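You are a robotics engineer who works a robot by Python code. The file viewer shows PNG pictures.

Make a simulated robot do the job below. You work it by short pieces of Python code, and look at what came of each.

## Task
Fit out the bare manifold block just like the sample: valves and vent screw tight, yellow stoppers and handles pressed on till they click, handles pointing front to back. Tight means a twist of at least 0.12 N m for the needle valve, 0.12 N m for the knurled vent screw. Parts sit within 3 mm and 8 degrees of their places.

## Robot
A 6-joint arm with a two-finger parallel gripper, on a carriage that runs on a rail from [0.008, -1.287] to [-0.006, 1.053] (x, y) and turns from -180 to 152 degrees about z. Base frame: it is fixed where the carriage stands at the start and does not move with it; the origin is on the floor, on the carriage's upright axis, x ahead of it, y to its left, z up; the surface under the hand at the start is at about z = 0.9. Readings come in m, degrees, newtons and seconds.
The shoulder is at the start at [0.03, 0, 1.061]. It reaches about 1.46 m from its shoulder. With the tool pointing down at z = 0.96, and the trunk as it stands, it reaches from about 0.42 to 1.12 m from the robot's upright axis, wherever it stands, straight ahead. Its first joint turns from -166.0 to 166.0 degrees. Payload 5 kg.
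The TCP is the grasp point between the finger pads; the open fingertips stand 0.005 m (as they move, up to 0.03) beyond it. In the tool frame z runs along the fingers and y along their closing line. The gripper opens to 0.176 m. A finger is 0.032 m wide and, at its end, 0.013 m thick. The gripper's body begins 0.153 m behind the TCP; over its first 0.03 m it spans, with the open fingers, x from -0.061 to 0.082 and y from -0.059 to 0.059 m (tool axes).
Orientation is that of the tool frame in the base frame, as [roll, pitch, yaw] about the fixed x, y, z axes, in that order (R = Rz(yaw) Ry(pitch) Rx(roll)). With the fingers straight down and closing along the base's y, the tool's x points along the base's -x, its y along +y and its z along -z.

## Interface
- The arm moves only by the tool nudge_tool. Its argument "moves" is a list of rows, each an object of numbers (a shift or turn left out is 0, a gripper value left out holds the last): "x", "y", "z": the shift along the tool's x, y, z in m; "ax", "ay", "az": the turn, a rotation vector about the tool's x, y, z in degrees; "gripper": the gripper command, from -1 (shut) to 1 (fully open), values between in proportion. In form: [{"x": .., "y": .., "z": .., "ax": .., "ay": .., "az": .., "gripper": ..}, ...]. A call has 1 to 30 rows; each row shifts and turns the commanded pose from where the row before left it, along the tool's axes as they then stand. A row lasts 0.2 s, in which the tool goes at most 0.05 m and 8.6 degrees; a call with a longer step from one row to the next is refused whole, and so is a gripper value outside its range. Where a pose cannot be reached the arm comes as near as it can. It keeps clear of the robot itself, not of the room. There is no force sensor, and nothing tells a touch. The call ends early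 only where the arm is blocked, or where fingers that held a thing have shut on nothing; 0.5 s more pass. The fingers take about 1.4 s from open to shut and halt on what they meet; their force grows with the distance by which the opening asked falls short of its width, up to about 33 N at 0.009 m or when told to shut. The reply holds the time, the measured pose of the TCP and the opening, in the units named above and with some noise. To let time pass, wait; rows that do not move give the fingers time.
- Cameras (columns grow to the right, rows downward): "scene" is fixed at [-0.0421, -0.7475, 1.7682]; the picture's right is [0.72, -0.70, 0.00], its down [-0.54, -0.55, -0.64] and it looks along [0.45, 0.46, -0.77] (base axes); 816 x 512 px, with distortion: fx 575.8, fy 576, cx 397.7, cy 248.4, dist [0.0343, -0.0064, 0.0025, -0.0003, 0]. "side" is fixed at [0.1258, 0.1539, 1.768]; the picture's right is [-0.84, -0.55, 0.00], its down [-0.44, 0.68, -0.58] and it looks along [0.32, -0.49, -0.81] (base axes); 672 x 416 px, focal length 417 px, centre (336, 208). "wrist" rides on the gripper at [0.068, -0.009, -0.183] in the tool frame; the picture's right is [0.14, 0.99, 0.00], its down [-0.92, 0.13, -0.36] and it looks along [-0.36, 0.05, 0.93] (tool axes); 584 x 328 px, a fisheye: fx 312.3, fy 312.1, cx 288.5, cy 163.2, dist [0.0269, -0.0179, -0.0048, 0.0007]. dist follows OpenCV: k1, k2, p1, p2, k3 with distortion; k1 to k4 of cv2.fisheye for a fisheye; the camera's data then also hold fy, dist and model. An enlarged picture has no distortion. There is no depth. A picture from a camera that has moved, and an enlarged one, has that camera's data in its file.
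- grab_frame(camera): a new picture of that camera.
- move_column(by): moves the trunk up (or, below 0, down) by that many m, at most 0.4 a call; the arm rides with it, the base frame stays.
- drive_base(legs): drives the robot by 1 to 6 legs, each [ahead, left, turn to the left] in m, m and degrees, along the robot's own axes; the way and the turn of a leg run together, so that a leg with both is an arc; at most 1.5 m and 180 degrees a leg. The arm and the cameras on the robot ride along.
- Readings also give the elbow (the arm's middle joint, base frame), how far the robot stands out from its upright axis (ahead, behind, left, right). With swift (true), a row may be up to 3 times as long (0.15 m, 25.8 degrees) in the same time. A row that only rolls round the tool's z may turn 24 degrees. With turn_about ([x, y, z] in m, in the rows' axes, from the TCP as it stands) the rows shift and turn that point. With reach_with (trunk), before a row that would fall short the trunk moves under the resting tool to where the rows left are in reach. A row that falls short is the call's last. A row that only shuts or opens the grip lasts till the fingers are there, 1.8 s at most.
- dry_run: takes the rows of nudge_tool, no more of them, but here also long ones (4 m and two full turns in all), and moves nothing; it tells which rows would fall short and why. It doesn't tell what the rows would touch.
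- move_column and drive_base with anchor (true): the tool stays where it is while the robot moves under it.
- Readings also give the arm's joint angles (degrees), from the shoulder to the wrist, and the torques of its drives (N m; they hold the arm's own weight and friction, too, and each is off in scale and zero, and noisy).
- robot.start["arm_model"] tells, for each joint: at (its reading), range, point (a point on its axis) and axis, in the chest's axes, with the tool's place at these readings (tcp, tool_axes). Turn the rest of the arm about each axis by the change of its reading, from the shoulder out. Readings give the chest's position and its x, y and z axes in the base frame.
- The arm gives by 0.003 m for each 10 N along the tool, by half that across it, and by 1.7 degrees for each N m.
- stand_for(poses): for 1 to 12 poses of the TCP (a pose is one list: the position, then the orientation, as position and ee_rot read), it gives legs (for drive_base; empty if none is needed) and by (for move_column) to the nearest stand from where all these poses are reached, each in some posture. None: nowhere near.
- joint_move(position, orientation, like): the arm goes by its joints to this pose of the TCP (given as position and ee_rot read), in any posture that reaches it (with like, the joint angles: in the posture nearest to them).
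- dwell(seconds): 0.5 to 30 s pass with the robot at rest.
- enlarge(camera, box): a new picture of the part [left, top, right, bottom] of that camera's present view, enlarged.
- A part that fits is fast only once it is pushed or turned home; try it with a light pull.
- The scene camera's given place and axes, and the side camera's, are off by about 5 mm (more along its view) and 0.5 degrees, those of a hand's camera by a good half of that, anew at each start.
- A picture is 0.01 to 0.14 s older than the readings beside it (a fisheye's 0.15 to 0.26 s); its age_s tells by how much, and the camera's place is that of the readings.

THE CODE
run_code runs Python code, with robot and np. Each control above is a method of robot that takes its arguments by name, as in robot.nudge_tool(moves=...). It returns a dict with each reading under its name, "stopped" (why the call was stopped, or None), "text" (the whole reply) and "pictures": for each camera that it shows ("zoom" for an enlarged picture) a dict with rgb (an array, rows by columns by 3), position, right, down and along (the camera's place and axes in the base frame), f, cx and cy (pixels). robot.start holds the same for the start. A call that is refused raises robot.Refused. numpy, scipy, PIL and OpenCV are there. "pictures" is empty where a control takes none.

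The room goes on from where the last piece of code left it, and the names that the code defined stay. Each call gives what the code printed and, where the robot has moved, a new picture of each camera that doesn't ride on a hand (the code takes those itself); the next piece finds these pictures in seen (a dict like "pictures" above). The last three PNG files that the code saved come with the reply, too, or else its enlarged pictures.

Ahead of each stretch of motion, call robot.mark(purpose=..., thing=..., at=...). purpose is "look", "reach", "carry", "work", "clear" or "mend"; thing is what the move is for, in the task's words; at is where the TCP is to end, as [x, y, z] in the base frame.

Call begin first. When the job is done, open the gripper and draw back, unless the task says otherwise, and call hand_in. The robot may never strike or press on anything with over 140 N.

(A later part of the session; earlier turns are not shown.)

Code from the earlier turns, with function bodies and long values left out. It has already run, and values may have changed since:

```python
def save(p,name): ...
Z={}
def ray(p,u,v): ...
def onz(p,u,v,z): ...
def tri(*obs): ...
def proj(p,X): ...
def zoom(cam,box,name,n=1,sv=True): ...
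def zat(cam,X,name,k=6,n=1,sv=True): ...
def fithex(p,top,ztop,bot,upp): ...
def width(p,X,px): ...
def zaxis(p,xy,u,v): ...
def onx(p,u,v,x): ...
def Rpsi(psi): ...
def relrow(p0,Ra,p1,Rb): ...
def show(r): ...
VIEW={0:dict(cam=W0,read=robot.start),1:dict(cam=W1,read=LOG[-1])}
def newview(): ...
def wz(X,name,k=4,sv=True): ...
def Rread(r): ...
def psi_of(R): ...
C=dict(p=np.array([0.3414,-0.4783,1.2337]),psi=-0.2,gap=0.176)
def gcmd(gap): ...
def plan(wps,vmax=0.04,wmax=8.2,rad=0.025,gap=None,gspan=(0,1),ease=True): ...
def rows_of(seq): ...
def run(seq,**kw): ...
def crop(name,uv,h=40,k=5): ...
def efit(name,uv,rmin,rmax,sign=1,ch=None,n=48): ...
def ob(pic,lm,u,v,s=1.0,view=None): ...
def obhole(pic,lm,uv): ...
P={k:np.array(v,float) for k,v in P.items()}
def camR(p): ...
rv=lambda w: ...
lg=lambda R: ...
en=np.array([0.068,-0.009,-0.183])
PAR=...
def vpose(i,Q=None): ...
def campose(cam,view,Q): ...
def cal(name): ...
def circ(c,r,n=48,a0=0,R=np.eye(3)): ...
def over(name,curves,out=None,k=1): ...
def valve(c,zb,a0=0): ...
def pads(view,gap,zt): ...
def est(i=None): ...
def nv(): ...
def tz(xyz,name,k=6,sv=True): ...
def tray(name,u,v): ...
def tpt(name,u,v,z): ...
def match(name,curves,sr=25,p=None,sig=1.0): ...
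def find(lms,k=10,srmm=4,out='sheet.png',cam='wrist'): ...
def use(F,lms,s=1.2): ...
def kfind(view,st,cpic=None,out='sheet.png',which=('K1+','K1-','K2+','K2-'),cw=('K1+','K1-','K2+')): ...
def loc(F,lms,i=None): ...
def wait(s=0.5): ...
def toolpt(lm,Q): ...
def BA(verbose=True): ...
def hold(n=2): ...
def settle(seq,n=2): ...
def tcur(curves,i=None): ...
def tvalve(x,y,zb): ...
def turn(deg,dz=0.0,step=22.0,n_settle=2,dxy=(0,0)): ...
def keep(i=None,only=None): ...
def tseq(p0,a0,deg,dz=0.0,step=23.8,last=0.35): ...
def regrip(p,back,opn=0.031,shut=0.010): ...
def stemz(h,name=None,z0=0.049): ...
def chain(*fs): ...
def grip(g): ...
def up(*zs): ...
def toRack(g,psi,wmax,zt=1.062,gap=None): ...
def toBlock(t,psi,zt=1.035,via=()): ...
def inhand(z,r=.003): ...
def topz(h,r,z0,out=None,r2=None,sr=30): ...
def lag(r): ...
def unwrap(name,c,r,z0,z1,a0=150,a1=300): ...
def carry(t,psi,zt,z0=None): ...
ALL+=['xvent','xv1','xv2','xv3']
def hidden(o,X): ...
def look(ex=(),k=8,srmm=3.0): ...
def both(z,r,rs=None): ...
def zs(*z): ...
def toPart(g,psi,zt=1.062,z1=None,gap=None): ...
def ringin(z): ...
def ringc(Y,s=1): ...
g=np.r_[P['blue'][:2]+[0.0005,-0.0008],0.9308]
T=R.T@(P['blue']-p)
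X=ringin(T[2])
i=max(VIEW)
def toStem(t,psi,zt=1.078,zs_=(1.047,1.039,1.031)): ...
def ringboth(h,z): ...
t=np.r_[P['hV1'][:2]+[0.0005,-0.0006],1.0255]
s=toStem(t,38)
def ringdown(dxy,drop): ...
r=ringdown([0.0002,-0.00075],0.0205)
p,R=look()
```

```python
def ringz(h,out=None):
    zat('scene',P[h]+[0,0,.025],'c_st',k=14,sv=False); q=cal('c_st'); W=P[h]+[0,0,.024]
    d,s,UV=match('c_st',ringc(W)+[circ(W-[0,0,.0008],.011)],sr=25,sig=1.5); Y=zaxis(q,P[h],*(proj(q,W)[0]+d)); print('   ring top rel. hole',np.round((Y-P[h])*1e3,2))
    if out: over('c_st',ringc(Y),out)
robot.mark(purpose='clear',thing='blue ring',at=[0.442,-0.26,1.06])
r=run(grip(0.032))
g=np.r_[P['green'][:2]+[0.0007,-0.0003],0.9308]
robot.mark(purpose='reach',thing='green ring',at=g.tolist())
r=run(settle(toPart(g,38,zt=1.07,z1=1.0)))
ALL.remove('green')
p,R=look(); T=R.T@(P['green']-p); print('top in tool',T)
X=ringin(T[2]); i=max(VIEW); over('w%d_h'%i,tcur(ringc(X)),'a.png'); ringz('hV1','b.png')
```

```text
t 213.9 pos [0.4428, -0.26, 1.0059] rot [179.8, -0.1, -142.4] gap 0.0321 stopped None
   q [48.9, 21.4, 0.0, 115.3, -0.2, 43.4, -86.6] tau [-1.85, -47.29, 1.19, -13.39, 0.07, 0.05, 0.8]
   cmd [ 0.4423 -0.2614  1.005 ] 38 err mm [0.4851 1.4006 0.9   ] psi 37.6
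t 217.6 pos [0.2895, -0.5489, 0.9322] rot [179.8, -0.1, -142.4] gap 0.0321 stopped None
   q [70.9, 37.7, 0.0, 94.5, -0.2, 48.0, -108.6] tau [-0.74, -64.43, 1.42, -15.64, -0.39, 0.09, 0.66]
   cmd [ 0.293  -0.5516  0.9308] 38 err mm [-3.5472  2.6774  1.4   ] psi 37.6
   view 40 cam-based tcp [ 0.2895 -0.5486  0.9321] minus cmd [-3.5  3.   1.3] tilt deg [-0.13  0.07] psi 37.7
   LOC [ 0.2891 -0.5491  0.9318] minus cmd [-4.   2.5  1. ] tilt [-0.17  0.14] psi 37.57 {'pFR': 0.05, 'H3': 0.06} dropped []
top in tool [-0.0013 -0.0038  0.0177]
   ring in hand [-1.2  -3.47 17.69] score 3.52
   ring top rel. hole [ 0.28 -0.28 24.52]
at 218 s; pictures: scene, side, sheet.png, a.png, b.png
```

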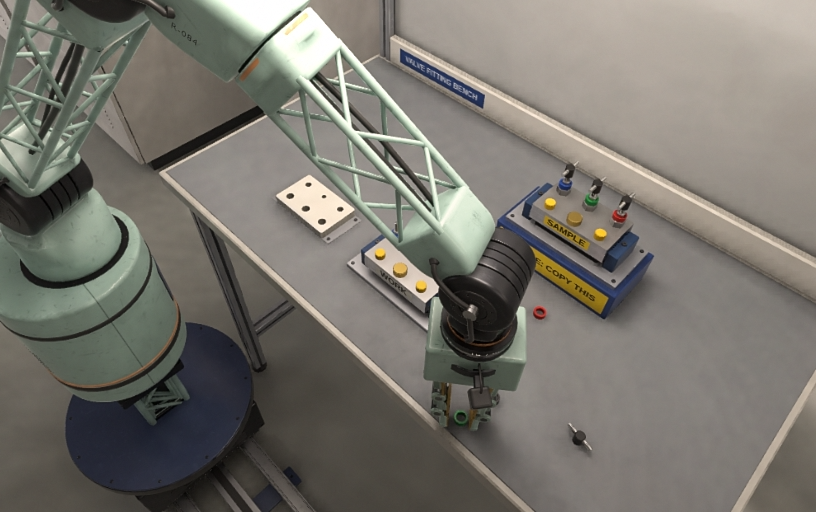

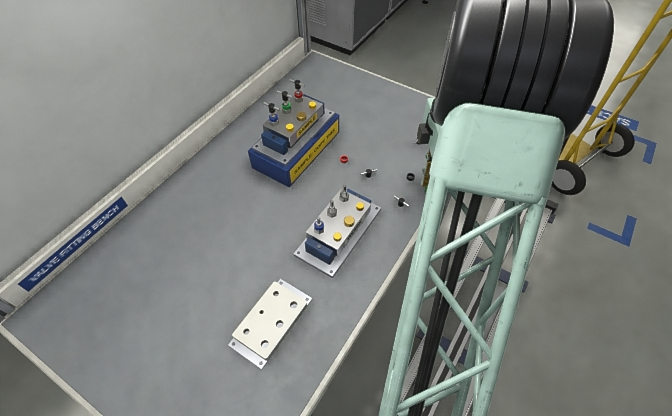

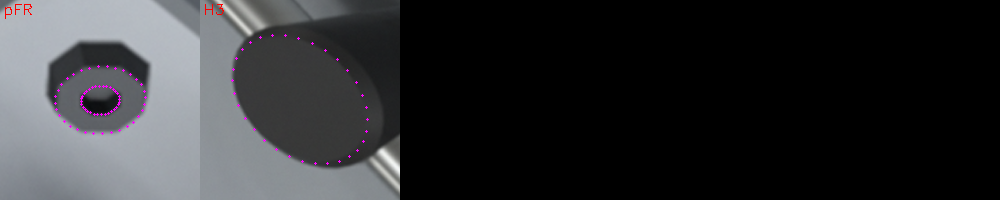

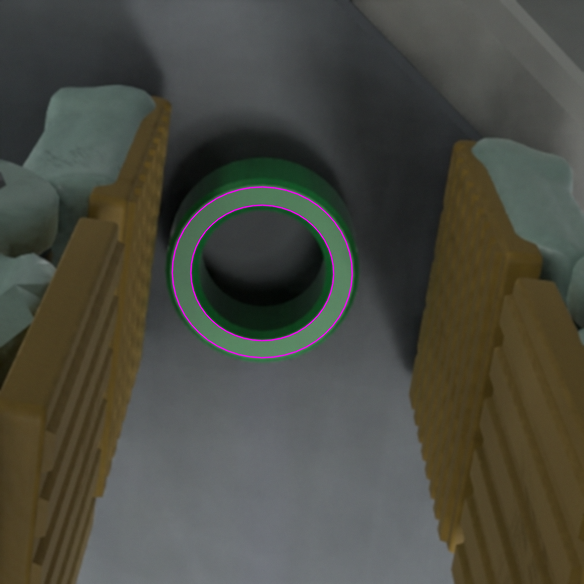

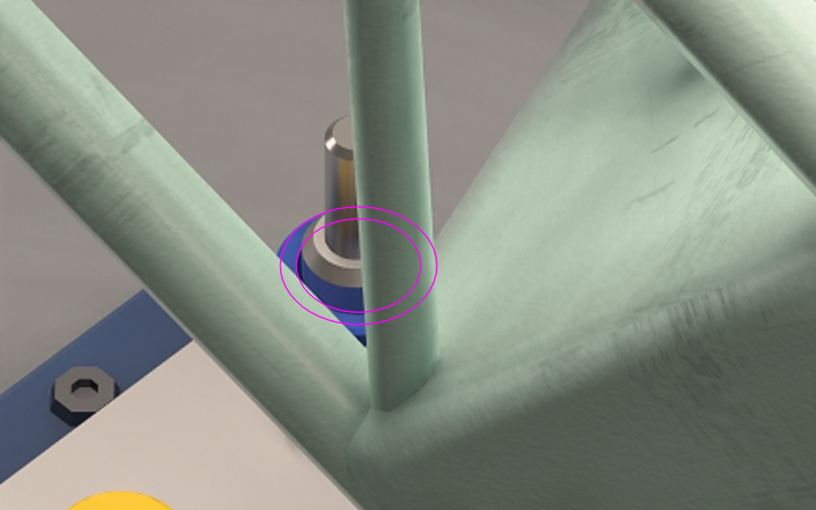

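```python
C['psi']=37.6; C['p']=np.array([0.2895,-0.5492,0.9314])
q=C['p']+Rpsi(C['psi'])@np.array([-0.0012,-0.0034,0.0012])
r=run([(q,C['psi'],None),(q,C['psi'],0.016)]); assert 0.019<r['finger_gap']<0.024
t=np.r_[P['hV2'][:2],1.049]
robot.mark(purpose='carry',thing='green ring',at=[float(t[0]),float(t[1]),1.007])
r=run(settle(toStem(t,37.6)))
p,R=look(); Y=ringboth('hV2',0.0162)
```

```text
t 218.4 pos [0.2926, -0.5523, 0.9294] rot [179.8, -0.1, -142.4] gap 0.0216 stopped None
   q [70.7, 38.0, 0.0, 94.0, -0.2, 48.1, -108.4] tau [-3.38, -66.33, 0.03, -17.05, -0.06, 0.04, 0.27]
   cmd [ 0.2925 -0.5512  0.9302] 37.6 err mm [ 0.0748 -1.1384 -0.8   ] psi 37.6
t 221.6 pos [0.4448, -0.314, 1.0494] rot [179.8, -0.1, -142.4] gap 0.0216 stopped None
   q [51.8, 22.0, 0.0, 107.5, -0.2, 50.6, -89.5] tau [-2.7, -49.39, 0.84, -14.34, -0.42, 0.24, 0.35]
   cmd [ 0.4419 -0.3141  1.049 ] 37.6 err mm [2.8957 0.1204 0.4   ] psi 37.6
   view 41 cam-based tcp [ 0.4437 -0.3149  1.0481] minus cmd [ 1.8 -0.8 -0.9] tilt deg [-0.17  0.  ] psi 37.6
   LOC [ 0.4438 -0.3145  1.0481] minus cmd [ 1.9 -0.3 -0.9] tilt [-0.26  0.05] psi 37.5 {'bR': 0.33, 'pBR': 0.05, 'pFL': 0.17, 'rF': 0.18, 'red': 0.23, 'xvent': 0.07, 'xv3': 0.05, 'xs2': 0.08} dropped []
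   ring in hand [-0.6   0.06 16.2 ] score 3.41
   ring top - hole [ 1.9955 -0.07   66.8403] wrist only [ 2.2404  0.089  65.9668] res [0.0674 0.0674] in tool [-0.3   0.08 15.33]
at 222 s; pictures: scene, side, sheet.png, a.png, b.png
```

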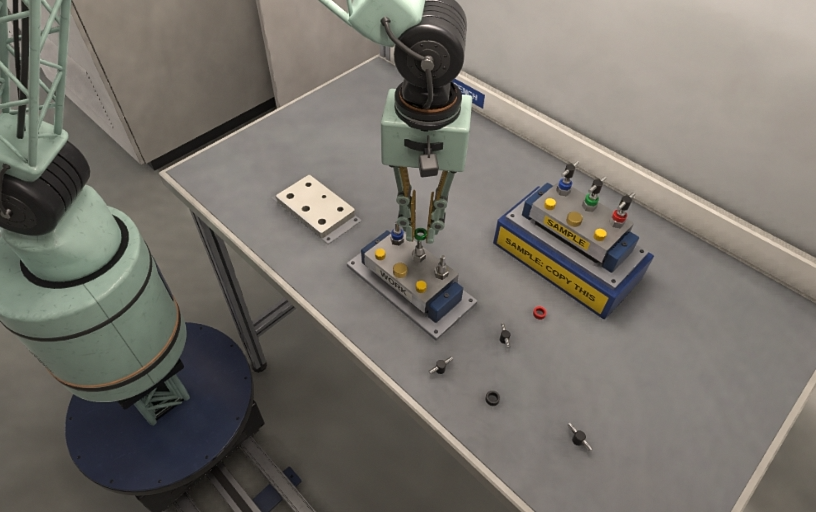

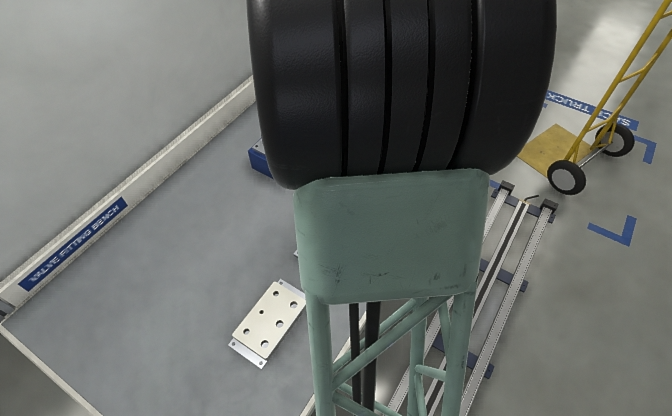

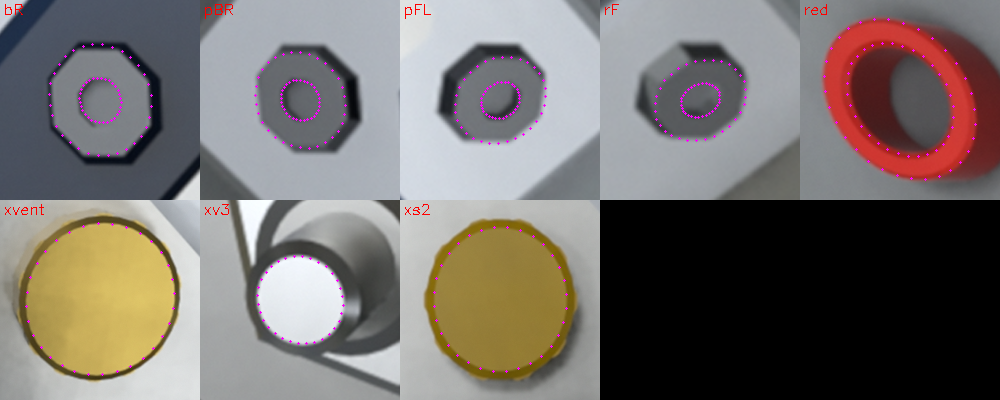

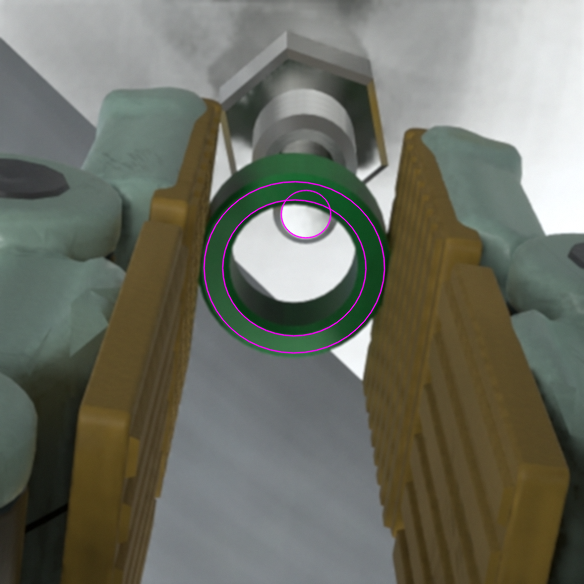

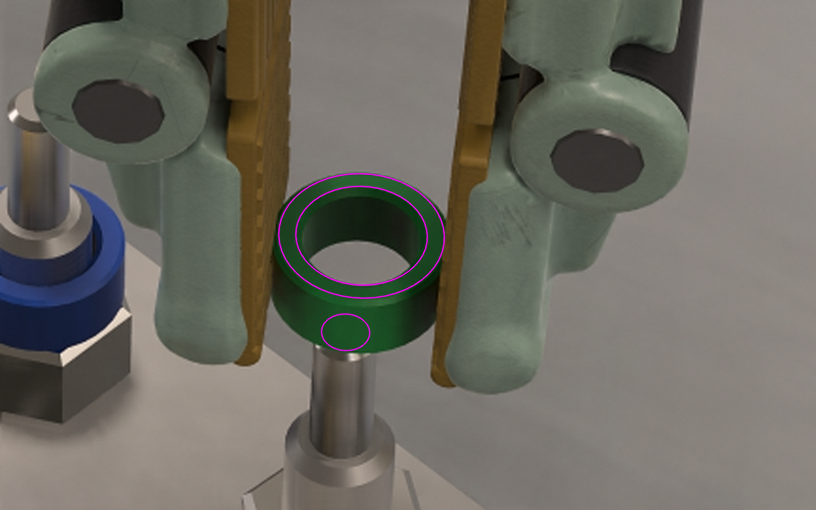

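```python
C['p']=C['p']+[0.0017,-0.0002,-0.0003]   # re-base my tracked pose on the measured one
q=C['p']+[-0.002,0,0]
r=run(settle([(q-[0,0,z],C['psi'],None) for z in(0.003,0.010,0.018,0.0235)]))
p,R=look(); Y=ringboth('hV2',0.0154); e=Y-P['hV2']
if np.hypot(*e[:2])<0.0016:
    r=ringdown(-e[:2],e[2]-0.0232); ringz('hV2','b.png')
```

```text
t 222.9 pos [0.4411, -0.3157, 1.0248] rot [-179.6, 0.0, -142.4] gap 0.0216 stopped None
   q [52.0, 23.0, 0.0, 109.2, -0.1, 47.5, -89.8] tau [-1.42, -51.41, 0.9, -16.18, 0.01, 0.12, 0.85]
   cmd [ 0.4416 -0.3143  1.0252] 37.6 err mm [-0.5043 -1.3796 -0.4   ] psi 37.6
   view 42 cam-based tcp [ 0.441  -0.3154  1.0244] minus cmd [-0.6 -1.1 -0.8] tilt deg [ 0.02 -0.23] psi 37.56
   LOC [ 0.4413 -0.315   1.0245] minus cmd [-0.3 -0.7 -0.7] tilt [-0.03 -0.23] psi 37.52 {'bR': 0.27, 'rF': 0.16, 'red': 0.27, 'xvent': 0.14, 'xv3': 0.05, 'xs2': 0.13} dropped []
   ring in hand [-0.34  0.03 15.4 ] score 3.15
   ring top - hole [-0.5494 -0.8989 43.8792] wrist only [-0.3556 -0.7257 43.1017] res [0.0155 0.0155] in tool [-0.08  0.01 14.62]
t 224.2 pos [0.4407, -0.3135, 1.0063] rot [-179.6, -0.1, -142.4] gap 0.0216 stopped None
   q [51.9, 24.0, 0.0, 110.3, -0.1, 45.4, -89.7] tau [-0.98, -50.11, 0.99, -14.94, -0.08, 0.24, 0.51]
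   cmd [ 0.4422 -0.3134  1.0045] 37.6 err mm [-1.4537 -0.0785  1.7792] psi 37.6
   ring top rel. hole [ 0.01 -0.01 24.65]
at 224 s; pictures: scene, side, sheet.png, a.png, b.png
```

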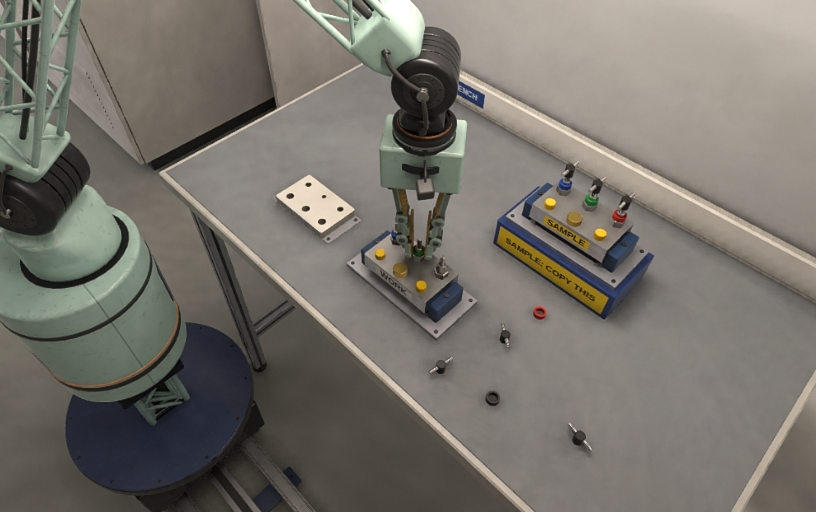

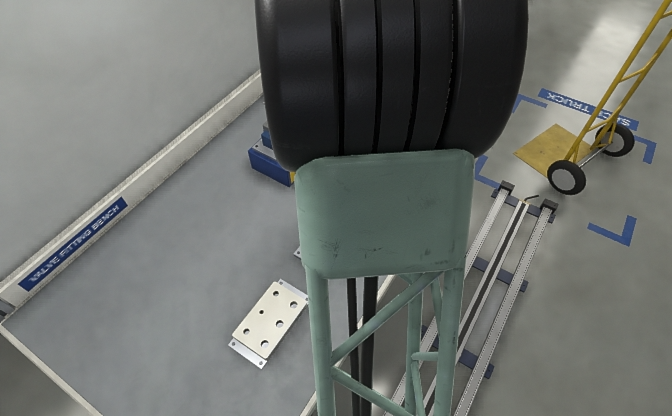

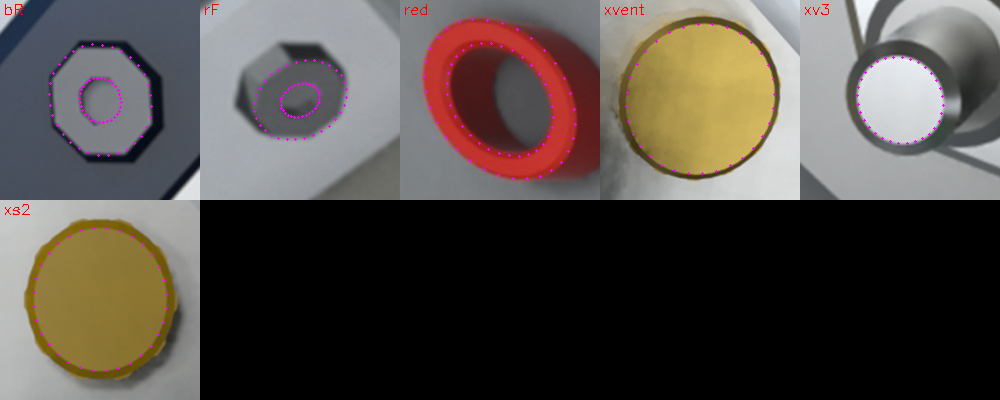

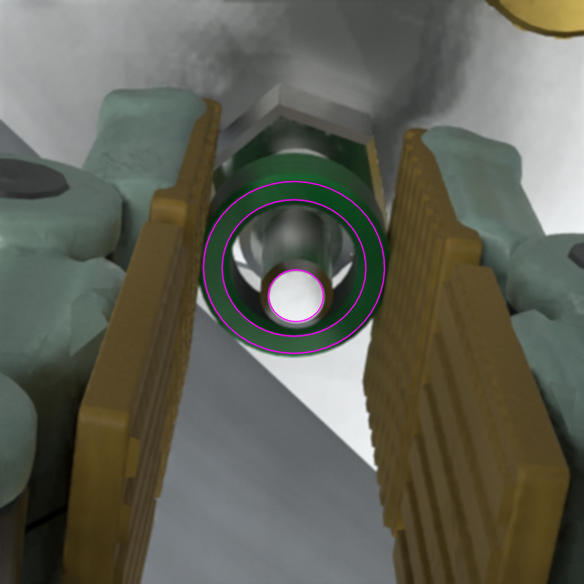

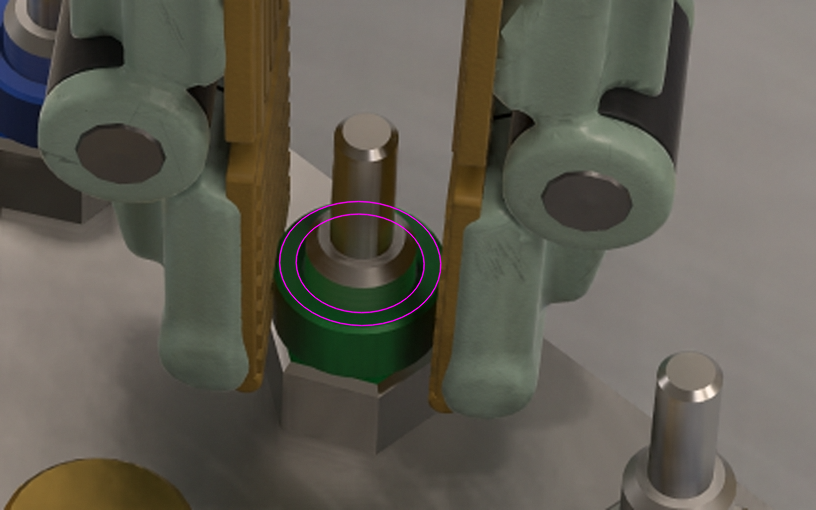

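```python
robot.mark(purpose='clear',thing='green ring',at=[0.442,-0.314,1.06])
r=run(grip(0.032))
g=np.r_[P['red'][:2]+[0.0005,0.0004],0.9308]
robot.mark(purpose='reach',thing='red ring',at=g.tolist())
r=run(settle(toPart(g,20,zt=1.072,z1=1.02,gap=0.036)))
ALL.remove('red')
p,R=look(); T=R.T@(P['red']-p); print('top in tool',T)
X=ringin(T[2]); i=max(VIEW); over('w%d_h'%i,tcur(ringc(X)),'a.png'); ringz('hV1'); ringz('hV2','b.png')
```

```text
t 225.2 pos [0.4416, -0.3147, 1.0053] rot [-179.9, -0.1, -142.4] gap 0.032 stopped None
   q [51.9, 24.1, 0.0, 110.3, -0.1, 45.5, -89.7] tau [-4.01, -50.83, 2.85, -15.31, -0.05, 0.26, 0.81]
   cmd [ 0.4422 -0.3134  1.0045] 37.6 err mm [-0.5537 -1.2785  0.7792] psi 37.6
t 228.5 pos [0.5363, -0.5227, 0.9321] rot [179.8, 0.2, -160.0] gap 0.0348 stopped None
   q [55.4, 44.3, 0.0, 80.1, 0.3, 55.5, -75.7] tau [-3.24, -71.97, 1.18, -16.86, -0.13, 0.3, 0.43]
   cmd [ 0.5377 -0.5209  0.9308] 20 err mm [-1.3619 -1.8316  1.3   ] psi 20.0
   view 43 cam-based tcp [ 0.5367 -0.5227  0.9321] minus cmd [-0.9 -1.8  1.3] tilt deg [0.17 0.22] psi 19.97
   LOC [ 0.5373 -0.5229  0.9312] minus cmd [-0.4 -2.   0.4] tilt [0.2  0.19] psi 19.95 {'bR': 0.23, 'pFR': 0.18, 'pBR': 0.26, 'H2': 0.03} dropped []
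top in tool [-0.0004  0.0015  0.017 ]
   ring in hand [-1.31  0.93 17.03] score 2.84
   ring top rel. hole [ 0.25 -0.25 24.03]
   ring top rel. hole [-0.13  0.14 24.56]
at 229 s; pictures: scene, side, sheet.png, a.png, b.png
```

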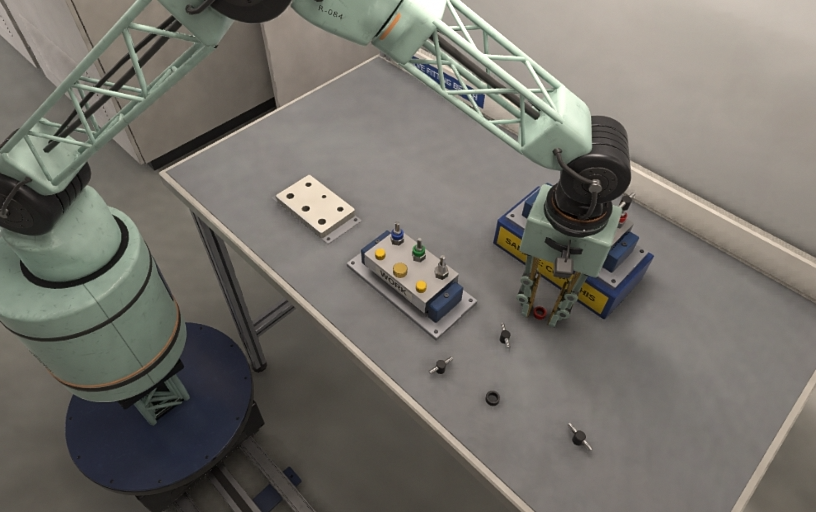

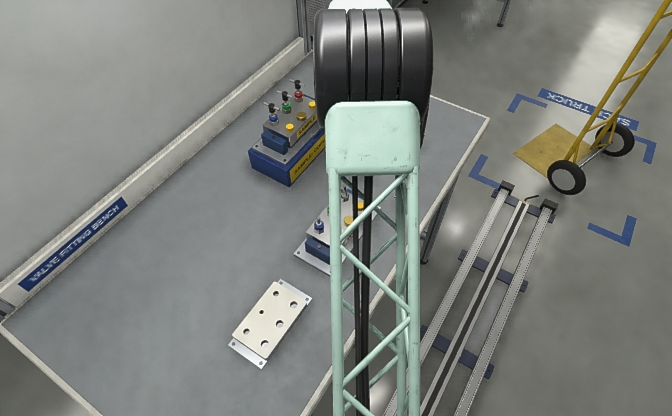

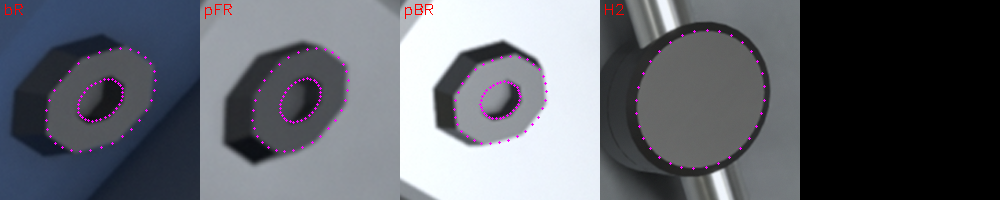

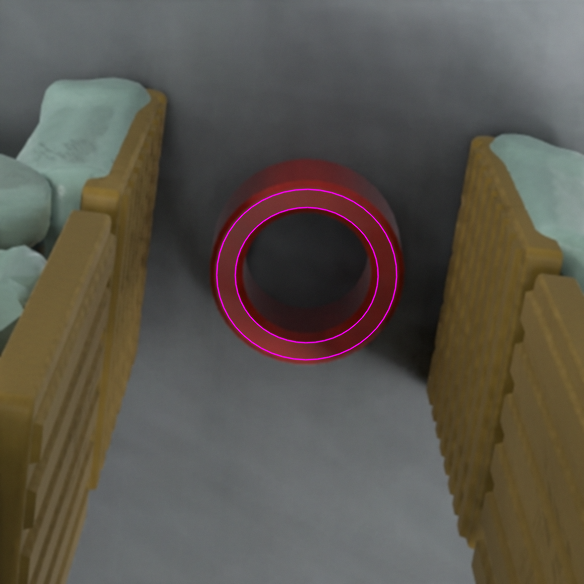

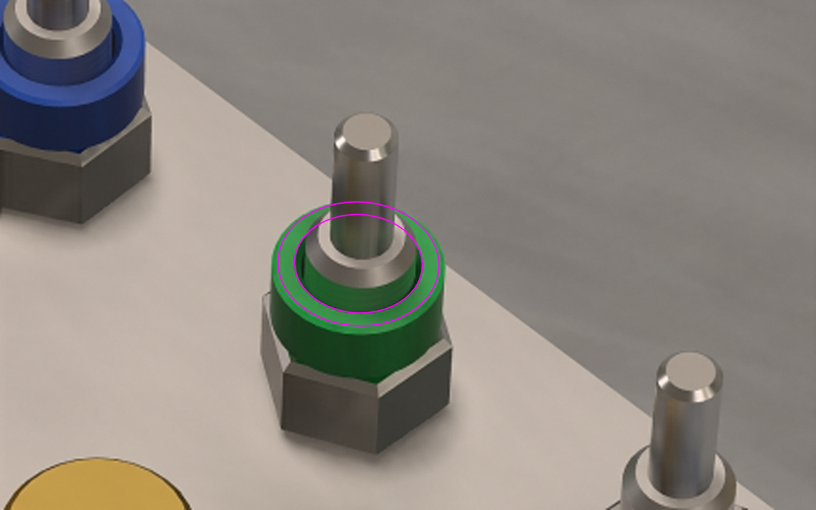

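```python
q=C['p']+Rpsi(C['psi'])@np.array([-0.0012,0.0009,0.0005])
r=run([(q,C['psi'],None),(q,C['psi'],0.016)]); assert 0.019<r['finger_gap']<0.024
t=np.r_[P['hV3'][:2]+[0.0002,0.0007],1.0258]
robot.mark(purpose='carry',thing='red ring',at=[float(t[0]),float(t[1]),1.007])
r=run(settle(toStem(t,37.6)))
p,R=look(); Y=ringboth('hV3',0.016); e=Y-P['hV3']
if np.hypot(*e[:2])<0.0016:
    r=ringdown(-e[:2],e[2]-0.0232); ringz('hV3','b.png')
```

```text
t 229.4 pos [0.5384, -0.5215, 0.9301] rot [179.9, 0.2, -160.0] gap 0.0219 stopped None
   q [55.2, 44.3, 0.0, 80.3, 0.2, 55.4, -75.6] tau [-0.88, -69.72, -0.47, -18.31, -0.19, -0.14, 0.55]
   cmd [ 0.5385 -0.5196  0.9303] 20 err mm [-0.0817 -1.8878 -0.2   ] psi 20.0
t 232.9 pos [0.4428, -0.3677, 1.025] rot [180.0, -0.1, -142.6] gap 0.0219 stopped None
   q [54.6, 26.2, 0.0, 103.4, 0.0, 50.5, -92.2] tau [-1.12, -52.62, -0.87, -17.37, -0.41, 0.06, 1.01]
   cmd [ 0.4424 -0.3675  1.0258] 37.6 err mm [ 0.3987 -0.182  -0.8   ] psi 37.4
   view 44 cam-based tcp [ 0.4421 -0.3673  1.0262] minus cmd [-0.3  0.2  0.4] tilt deg [-0.16  0.02] psi 37.48
   LOC [ 0.4424 -0.368   1.0241] minus cmd [ 0.  -0.5 -1.7] tilt [-0.11 -0.03] psi 37.37 {'bR': 0.11, 'pFR': 0.27, 'pBR': 0.32, 'H2': 0.14, 'xs2': 0.13} dropped []
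   ring in hand [ 0.5   0.03 16.  ] score 3.72
   ring top - hole [-0.7248 -0.4649 44.1052] wrist only [-0.214  -0.0681 42.1084] res [0.0912 0.0912] in tool [ 1.15  0.02 14.  ]
t 234.2 pos [0.4428, -0.3689, 1.0058] rot [-179.9, -0.3, -142.6] gap 0.0219 stopped None
   q [54.4, 27.2, 0.0, 104.4, -0.2, 48.5, -91.9] tau [-3.37, -48.63, 1.55, -13.32, 0.8, 0.13, 0.63]
   cmd [ 0.4431 -0.3671  1.0049] 37.6 err mm [-0.3261 -1.8469  0.9052] psi 37.4
   ring top rel. hole [ 0.02 -0.02 24.81]
at 234 s; pictures: scene, side, sheet.png, a.png, b.png
```

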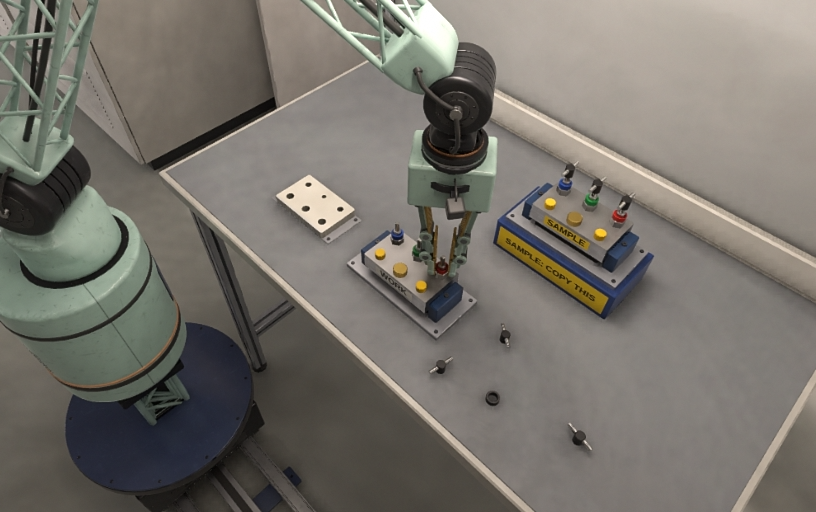

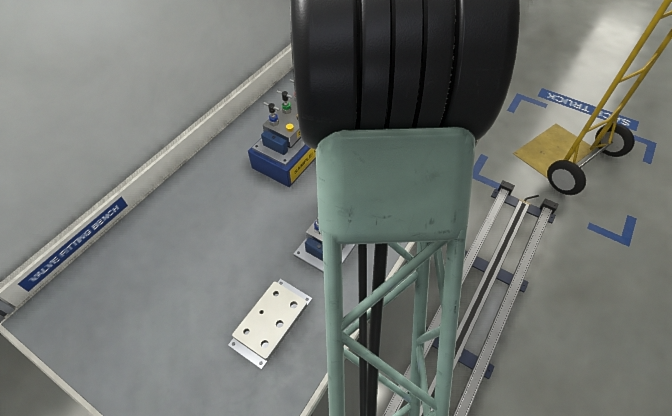

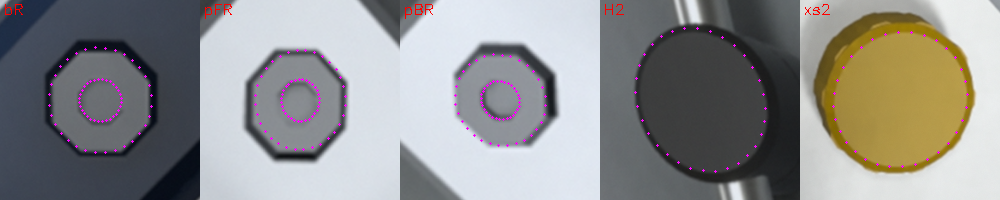

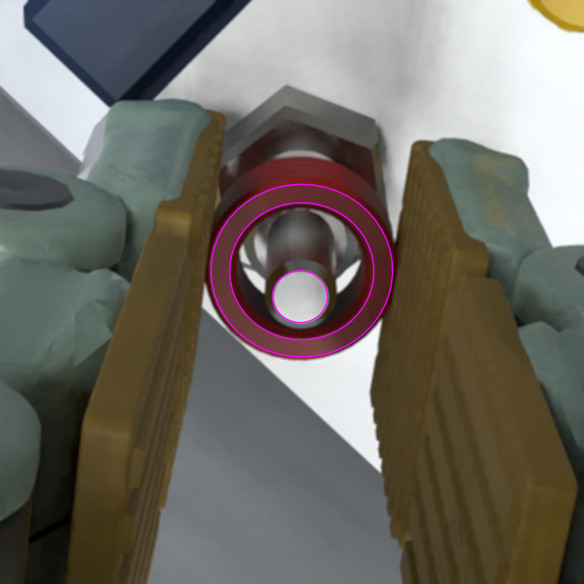

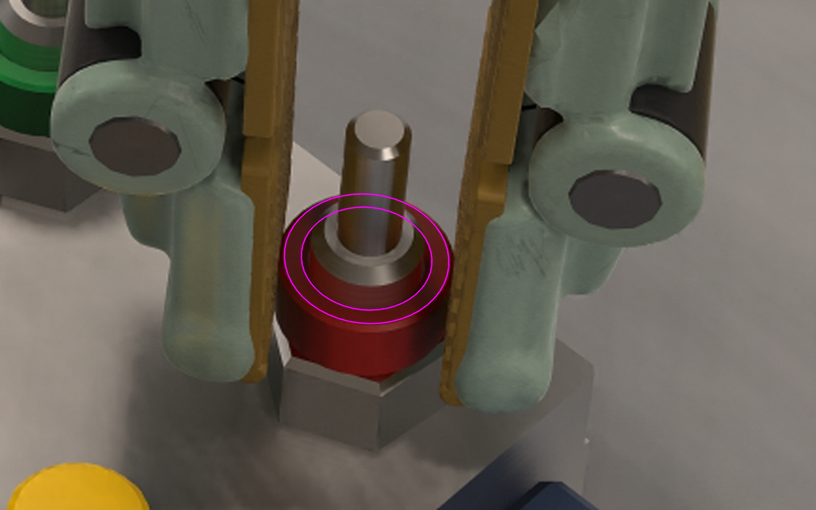

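```python
def hmodel(X,a):
    """handle in the tool frame: top centre X, bar at angle a (deg) about the tool's z"""
    u=np.array([np.cos(np.radians(a)),np.sin(np.radians(a)),0]); o=en+PAR['E'][:3]; c=np.array(X)+[0,0,.005]
    n=np.cross(u,c-o); n/=np.linalg.norm(n); cur=[circ(X,.0072,32),circ(np.array(X)+[0,0,.0008],.008,32)[8:25],circ(np.array(X)+[0,0,.0195],.008,32,-80)[:15]]
    for s in(1,-1):
        for e in(1,-1): cur.append(c+n*.003*s+np.linspace(.011,.022,10)[:,None]*u*e)
    return cur
def hfit(z,out='a.png'):
    i=max(VIEW); name='w%d_H'%i; tz([0,0,z+.005],'H',k=5.5,sv=False); q=cal(name); best=None
    W=tcur([np.array([[0,0,z]])])[0]
    d,s,_=match(name,tcur(hmodel([0,0,z],0)),sr=32,sig=1.5,p=q); X=tpt(name,*(proj(q,W)[0]+d),z)
    for a in np.arange(-8,8.1,0.5):
        d,s,_=match(name,tcur(hmodel(X,a)),sr=5,sig=1.2,p=q)
        if best is None or s>best[0]: best=(s,a,d)
    X=tpt(name,*(proj(q,tcur([X[None]])[0])[0]+best[2]),z); print('   handle in hand',np.round(X*1e3,2),'angle',best[1],'score',round(best[0],2))
    over(name,tcur(hmodel(X,best[1])),out,k=1.5); return X,best[1]
robot.mark(purpose='clear',thing='red ring',at=[0.442,-0.368,1.06])
r=run(grip(0.032))
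g=np.r_[P['H2'][:2]+[0.0008,0.0015],0.932]
robot.mark(purpose='reach',thing='handle',at=g.tolist())
r=run(settle(toPart(g,51.5,zt=1.066,z1=1.02)))
ALL.remove('H2')
p,R=look(); T=R.T@(P['H2']-p); print('top in tool',T)
X,a=hfit(T[2]); ringz('hV3','b.png')
```

```text
t 235.0 pos [0.4429, -0.3682, 1.0043] rot [-179.9, -0.3, -142.6] gap 0.0319 stopped None
   q [54.4, 27.3, 0.0, 104.5, -0.2, 48.2, -91.8] tau [-0.46, -55.02, 1.42, -17.56, -0.15, -0.03, 0.46]
   cmd [ 0.4431 -0.3671  1.0049] 37.6 err mm [-0.2261 -1.1469 -0.5948] psi 37.4
t 238.1 pos [0.4544, -0.5109, 0.9307] rot [180.0, -0.1, -128.9] gap 0.0319 stopped None
   q [59.5, 40.0, 0.0, 89.6, -0.2, 50.3, -110.8] tau [-0.6, -66.09, 0.1, -16.15, -0.19, 0.36, 0.72]
   cmd [ 0.4536 -0.5088  0.932 ] 51.5 err mm [ 0.8442 -2.101  -1.3   ] psi 51.1
   view 45 cam-based tcp [ 0.4532 -0.5112  0.9317] minus cmd [-0.3 -2.4 -0.3] tilt deg [-0.09 -0.2 ] psi 51.24
   LOC [ 0.453  -0.5102  0.9314] minus cmd [-0.6 -1.4 -0.6] tilt [-0.06 -0.12] psi 51.24 {'pFR': 0.18, 'H1': 0.16} dropped []
top in tool [0.0002 0.0001 0.0078]
   handle in hand [-0.01  0.17  7.77] angle -1.0 score 3.17
   ring top rel. hole [ 0.02 -0.03 24.71]
at 238 s; pictures: scene, side, sheet.png, a.png, b.png
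```

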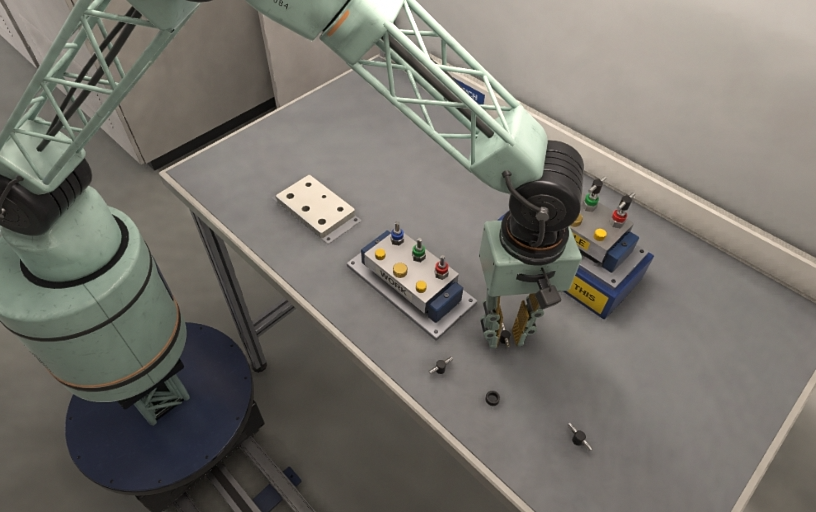

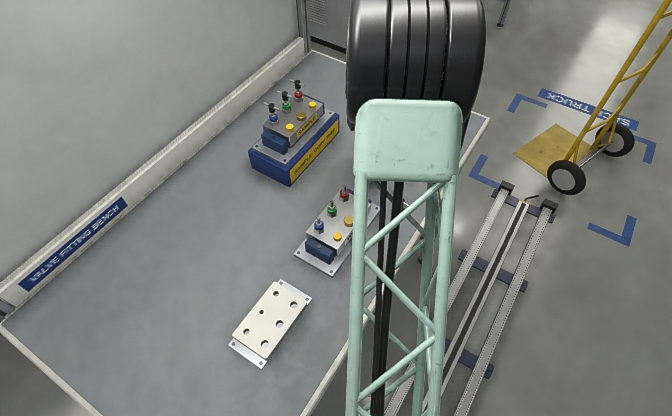

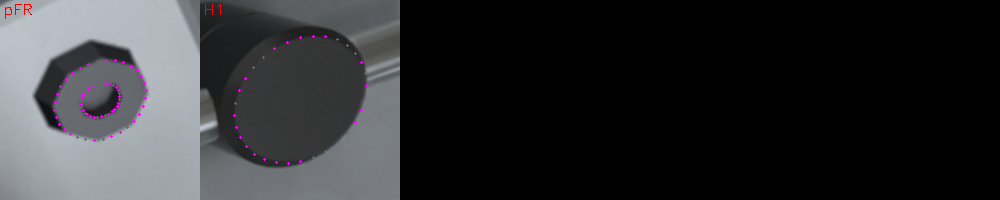

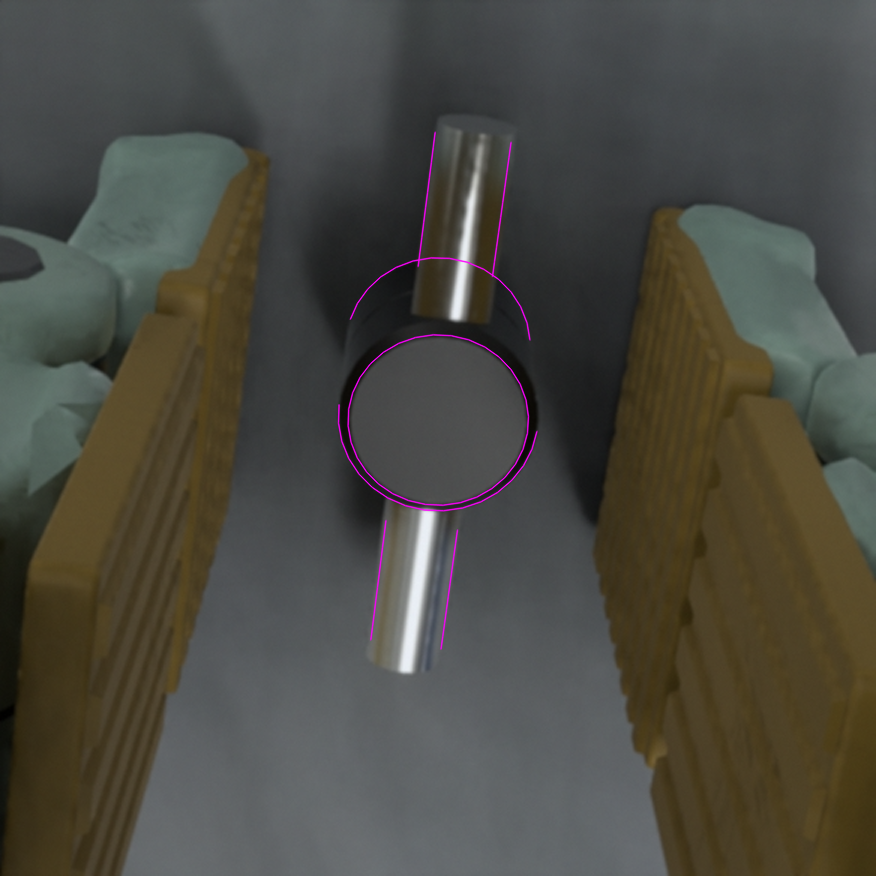

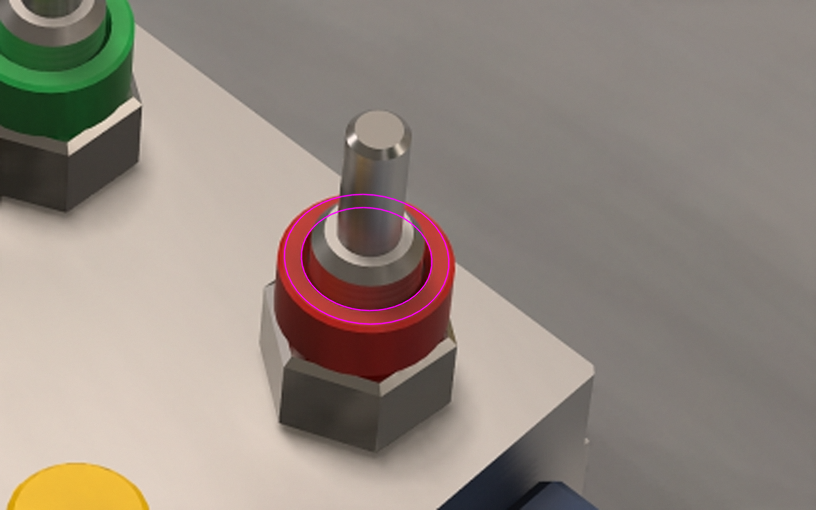

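```python
r=run(grip(0.0)); assert 0.013<r['finger_gap']<0.018
t=np.r_[P['hV1'][:2]+[0.0001,0.0005],1.0485]
robot.mark(purpose='carry',thing='handle',at=[float(t[0]),float(t[1]),1.036])
r=run(settle(toStem(t,-0.4),3))
ALL.remove('xv1')
def hcheck(h,z):
    p,R=look(); X,a=hfit(z); i=max(VIEW); W=p+R@X
    zat('scene',P[h]+[0,0,.058],'c_st',k=14,sv=False); u=R@np.array([np.cos(np.radians(a)),np.sin(np.radians(a)),0])
    Ry=np.array([np.cross([0,0,1],u),[0,0,1],u]).T
    cur=[circ(W,.0072),circ(p+R@(X+[0,0,.0195]),.008),circ(p+R@(X+[0,0,.005])+u*.023,.003,R=Ry),circ(P[h]+[0,0,.0501],.003)]
    over('c_st',cur,'b.png',k=1.5); e=p+R@(X+[0,0,.02])-P[h]-[0,0,.0501]; print('   hub mouth - stem top',e*1e3,'bar heading',round(psi_of(R)-a,1)); return e
e=hcheck('hV1',0.0078)
```

```text
t 238.8 pos [0.4543, -0.5108, 0.9307] rot [180.0, -0.1, -128.9] gap 0.0157 stopped None
   q [59.5, 40.0, 0.0, 89.6, -0.2, 50.3, -110.9] tau [-0.03, -67.56, 1.15, -16.8, -0.18, 0.1, 0.54]
   cmd [ 0.4536 -0.5088  0.932 ] 51.5 err mm [ 0.7442 -2.001  -1.3   ] psi 51.1
t 242.3 pos [0.442, -0.2605, 1.0488] rot [180.0, -0.2, 179.7] gap 0.0157 stopped None
   q [49.0, 18.8, 0.0, 112.9, -0.1, 48.4, -48.8] tau [-2.17, -45.13, -0.65, -16.09, 0.04, -0.05, 0.72]
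   cmd [ 0.4417 -0.2596  1.0485] -0.4 err mm [ 0.2851 -0.9494  0.3   ] psi -0.3
   view 46 cam-based tcp [ 0.4415 -0.2611  1.049 ] minus cmd [-0.2 -1.5  0.5] tilt deg [-0.19  0.05] psi -0.32
   LOC [ 0.4413 -0.26    1.0481] minus cmd [-0.4 -0.5 -0.4] tilt [-0.19  0.05] psi -0.32 {'bR': 0.09, 'pFR': 0.14, 'pFL': 0.27, 'rF': 0.15, 'rB': 0.18, 'xvent': 0.03, 'xv3': 0.04, 'xs1': 0.17, 'xs2': 0.06} dropped []
   handle in hand [-0.45  0.11  7.8 ] angle -1.0 score 3.02
   hub mouth - stem top [0.0363 0.1388 4.2311] bar heading 0.7
at 242 s; pictures: scene, side, sheet.png, a.png, b.png
```

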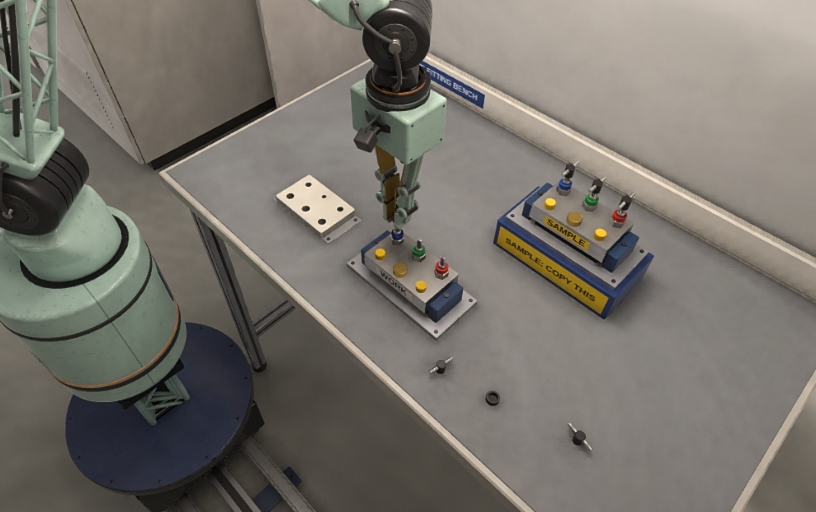

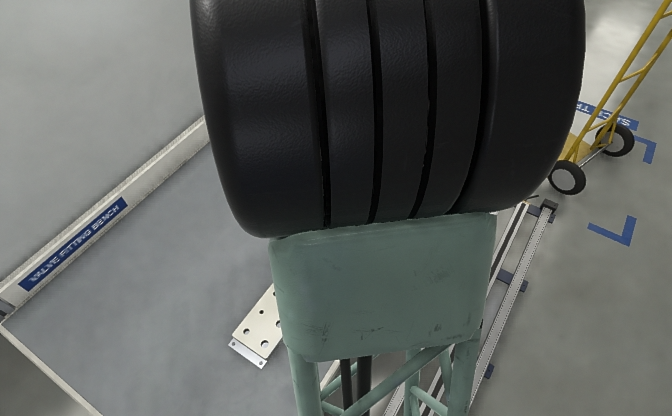

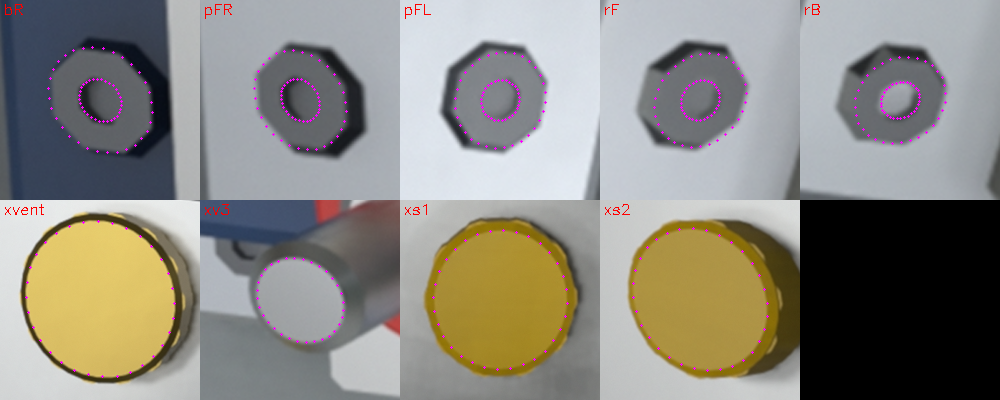

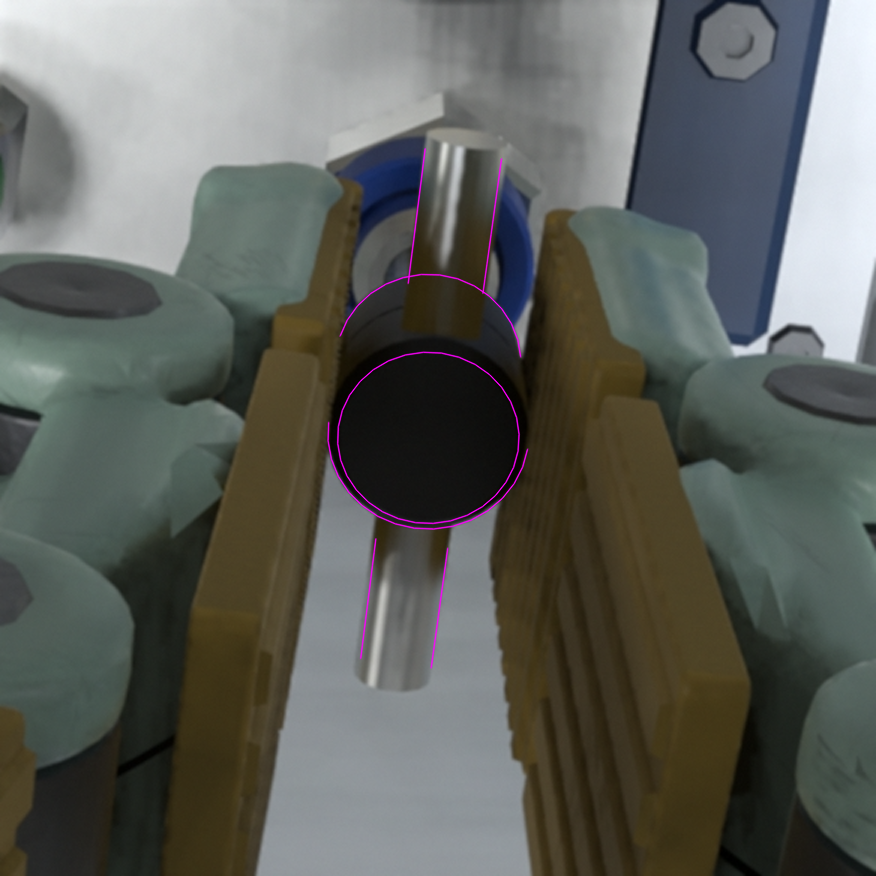

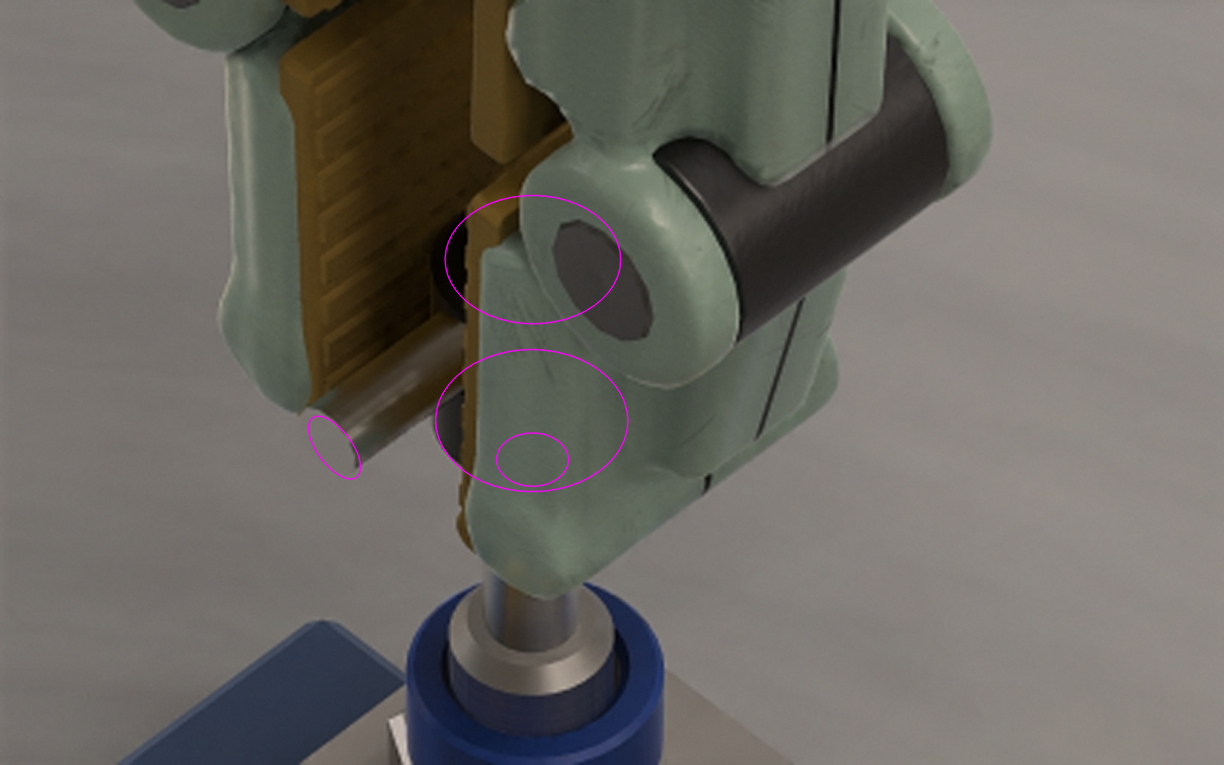

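```python
robot.mark(purpose='work',thing='handle',at=[0.4416,-0.2601,1.033])
q=C['p']+[0.0003,-0.0001,0]
r=run(settle([(np.r_[q[:2],z],C['psi'],None) for z in(1.046,1.043,1.040,1.036,1.032,1.029)],2))
e=hcheck('hV1',0.0068)
```

```text
t 244.0 pos [0.4423, -0.2602, 1.0339] rot [180.0, -0.2, 179.7] gap 0.0157 stopped None
   q [48.9, 19.7, 0.0, 113.7, -0.1, 46.7, -48.9] tau [-2.34, -37.87, 0.0, -12.12, -0.2, -0.17, 0.32]
   cmd [ 0.442  -0.2597  1.029 ] -0.4 err mm [ 0.2851 -0.5494  4.9   ] psi -0.3
   view 47 cam-based tcp [ 0.4416 -0.2609  1.0337] minus cmd [-0.4 -1.2  4.7] tilt deg [-0.12  0.  ] psi -0.3
   LOC [ 0.4416 -0.2602  1.0332] minus cmd [-0.5 -0.5  4.2] tilt [-0.17  0.02] psi -0.32 {'pFR': 0.11, 'pFL': 0.26, 'rF': 0.13, 'rB': 0.08, 'xvent': 0.08, 'xv3': 0.06, 'xs1': 0.16, 'xs2': 0.04} dropped []
   handle in hand [-0.06  0.04  6.8 ] angle -0.5 score 2.76
   hub mouth - stem top [-0.0737 -0.0727 -9.6445] bar heading 0.2
at 244 s; pictures: scene, side, sheet.png, a.png, b.png
```

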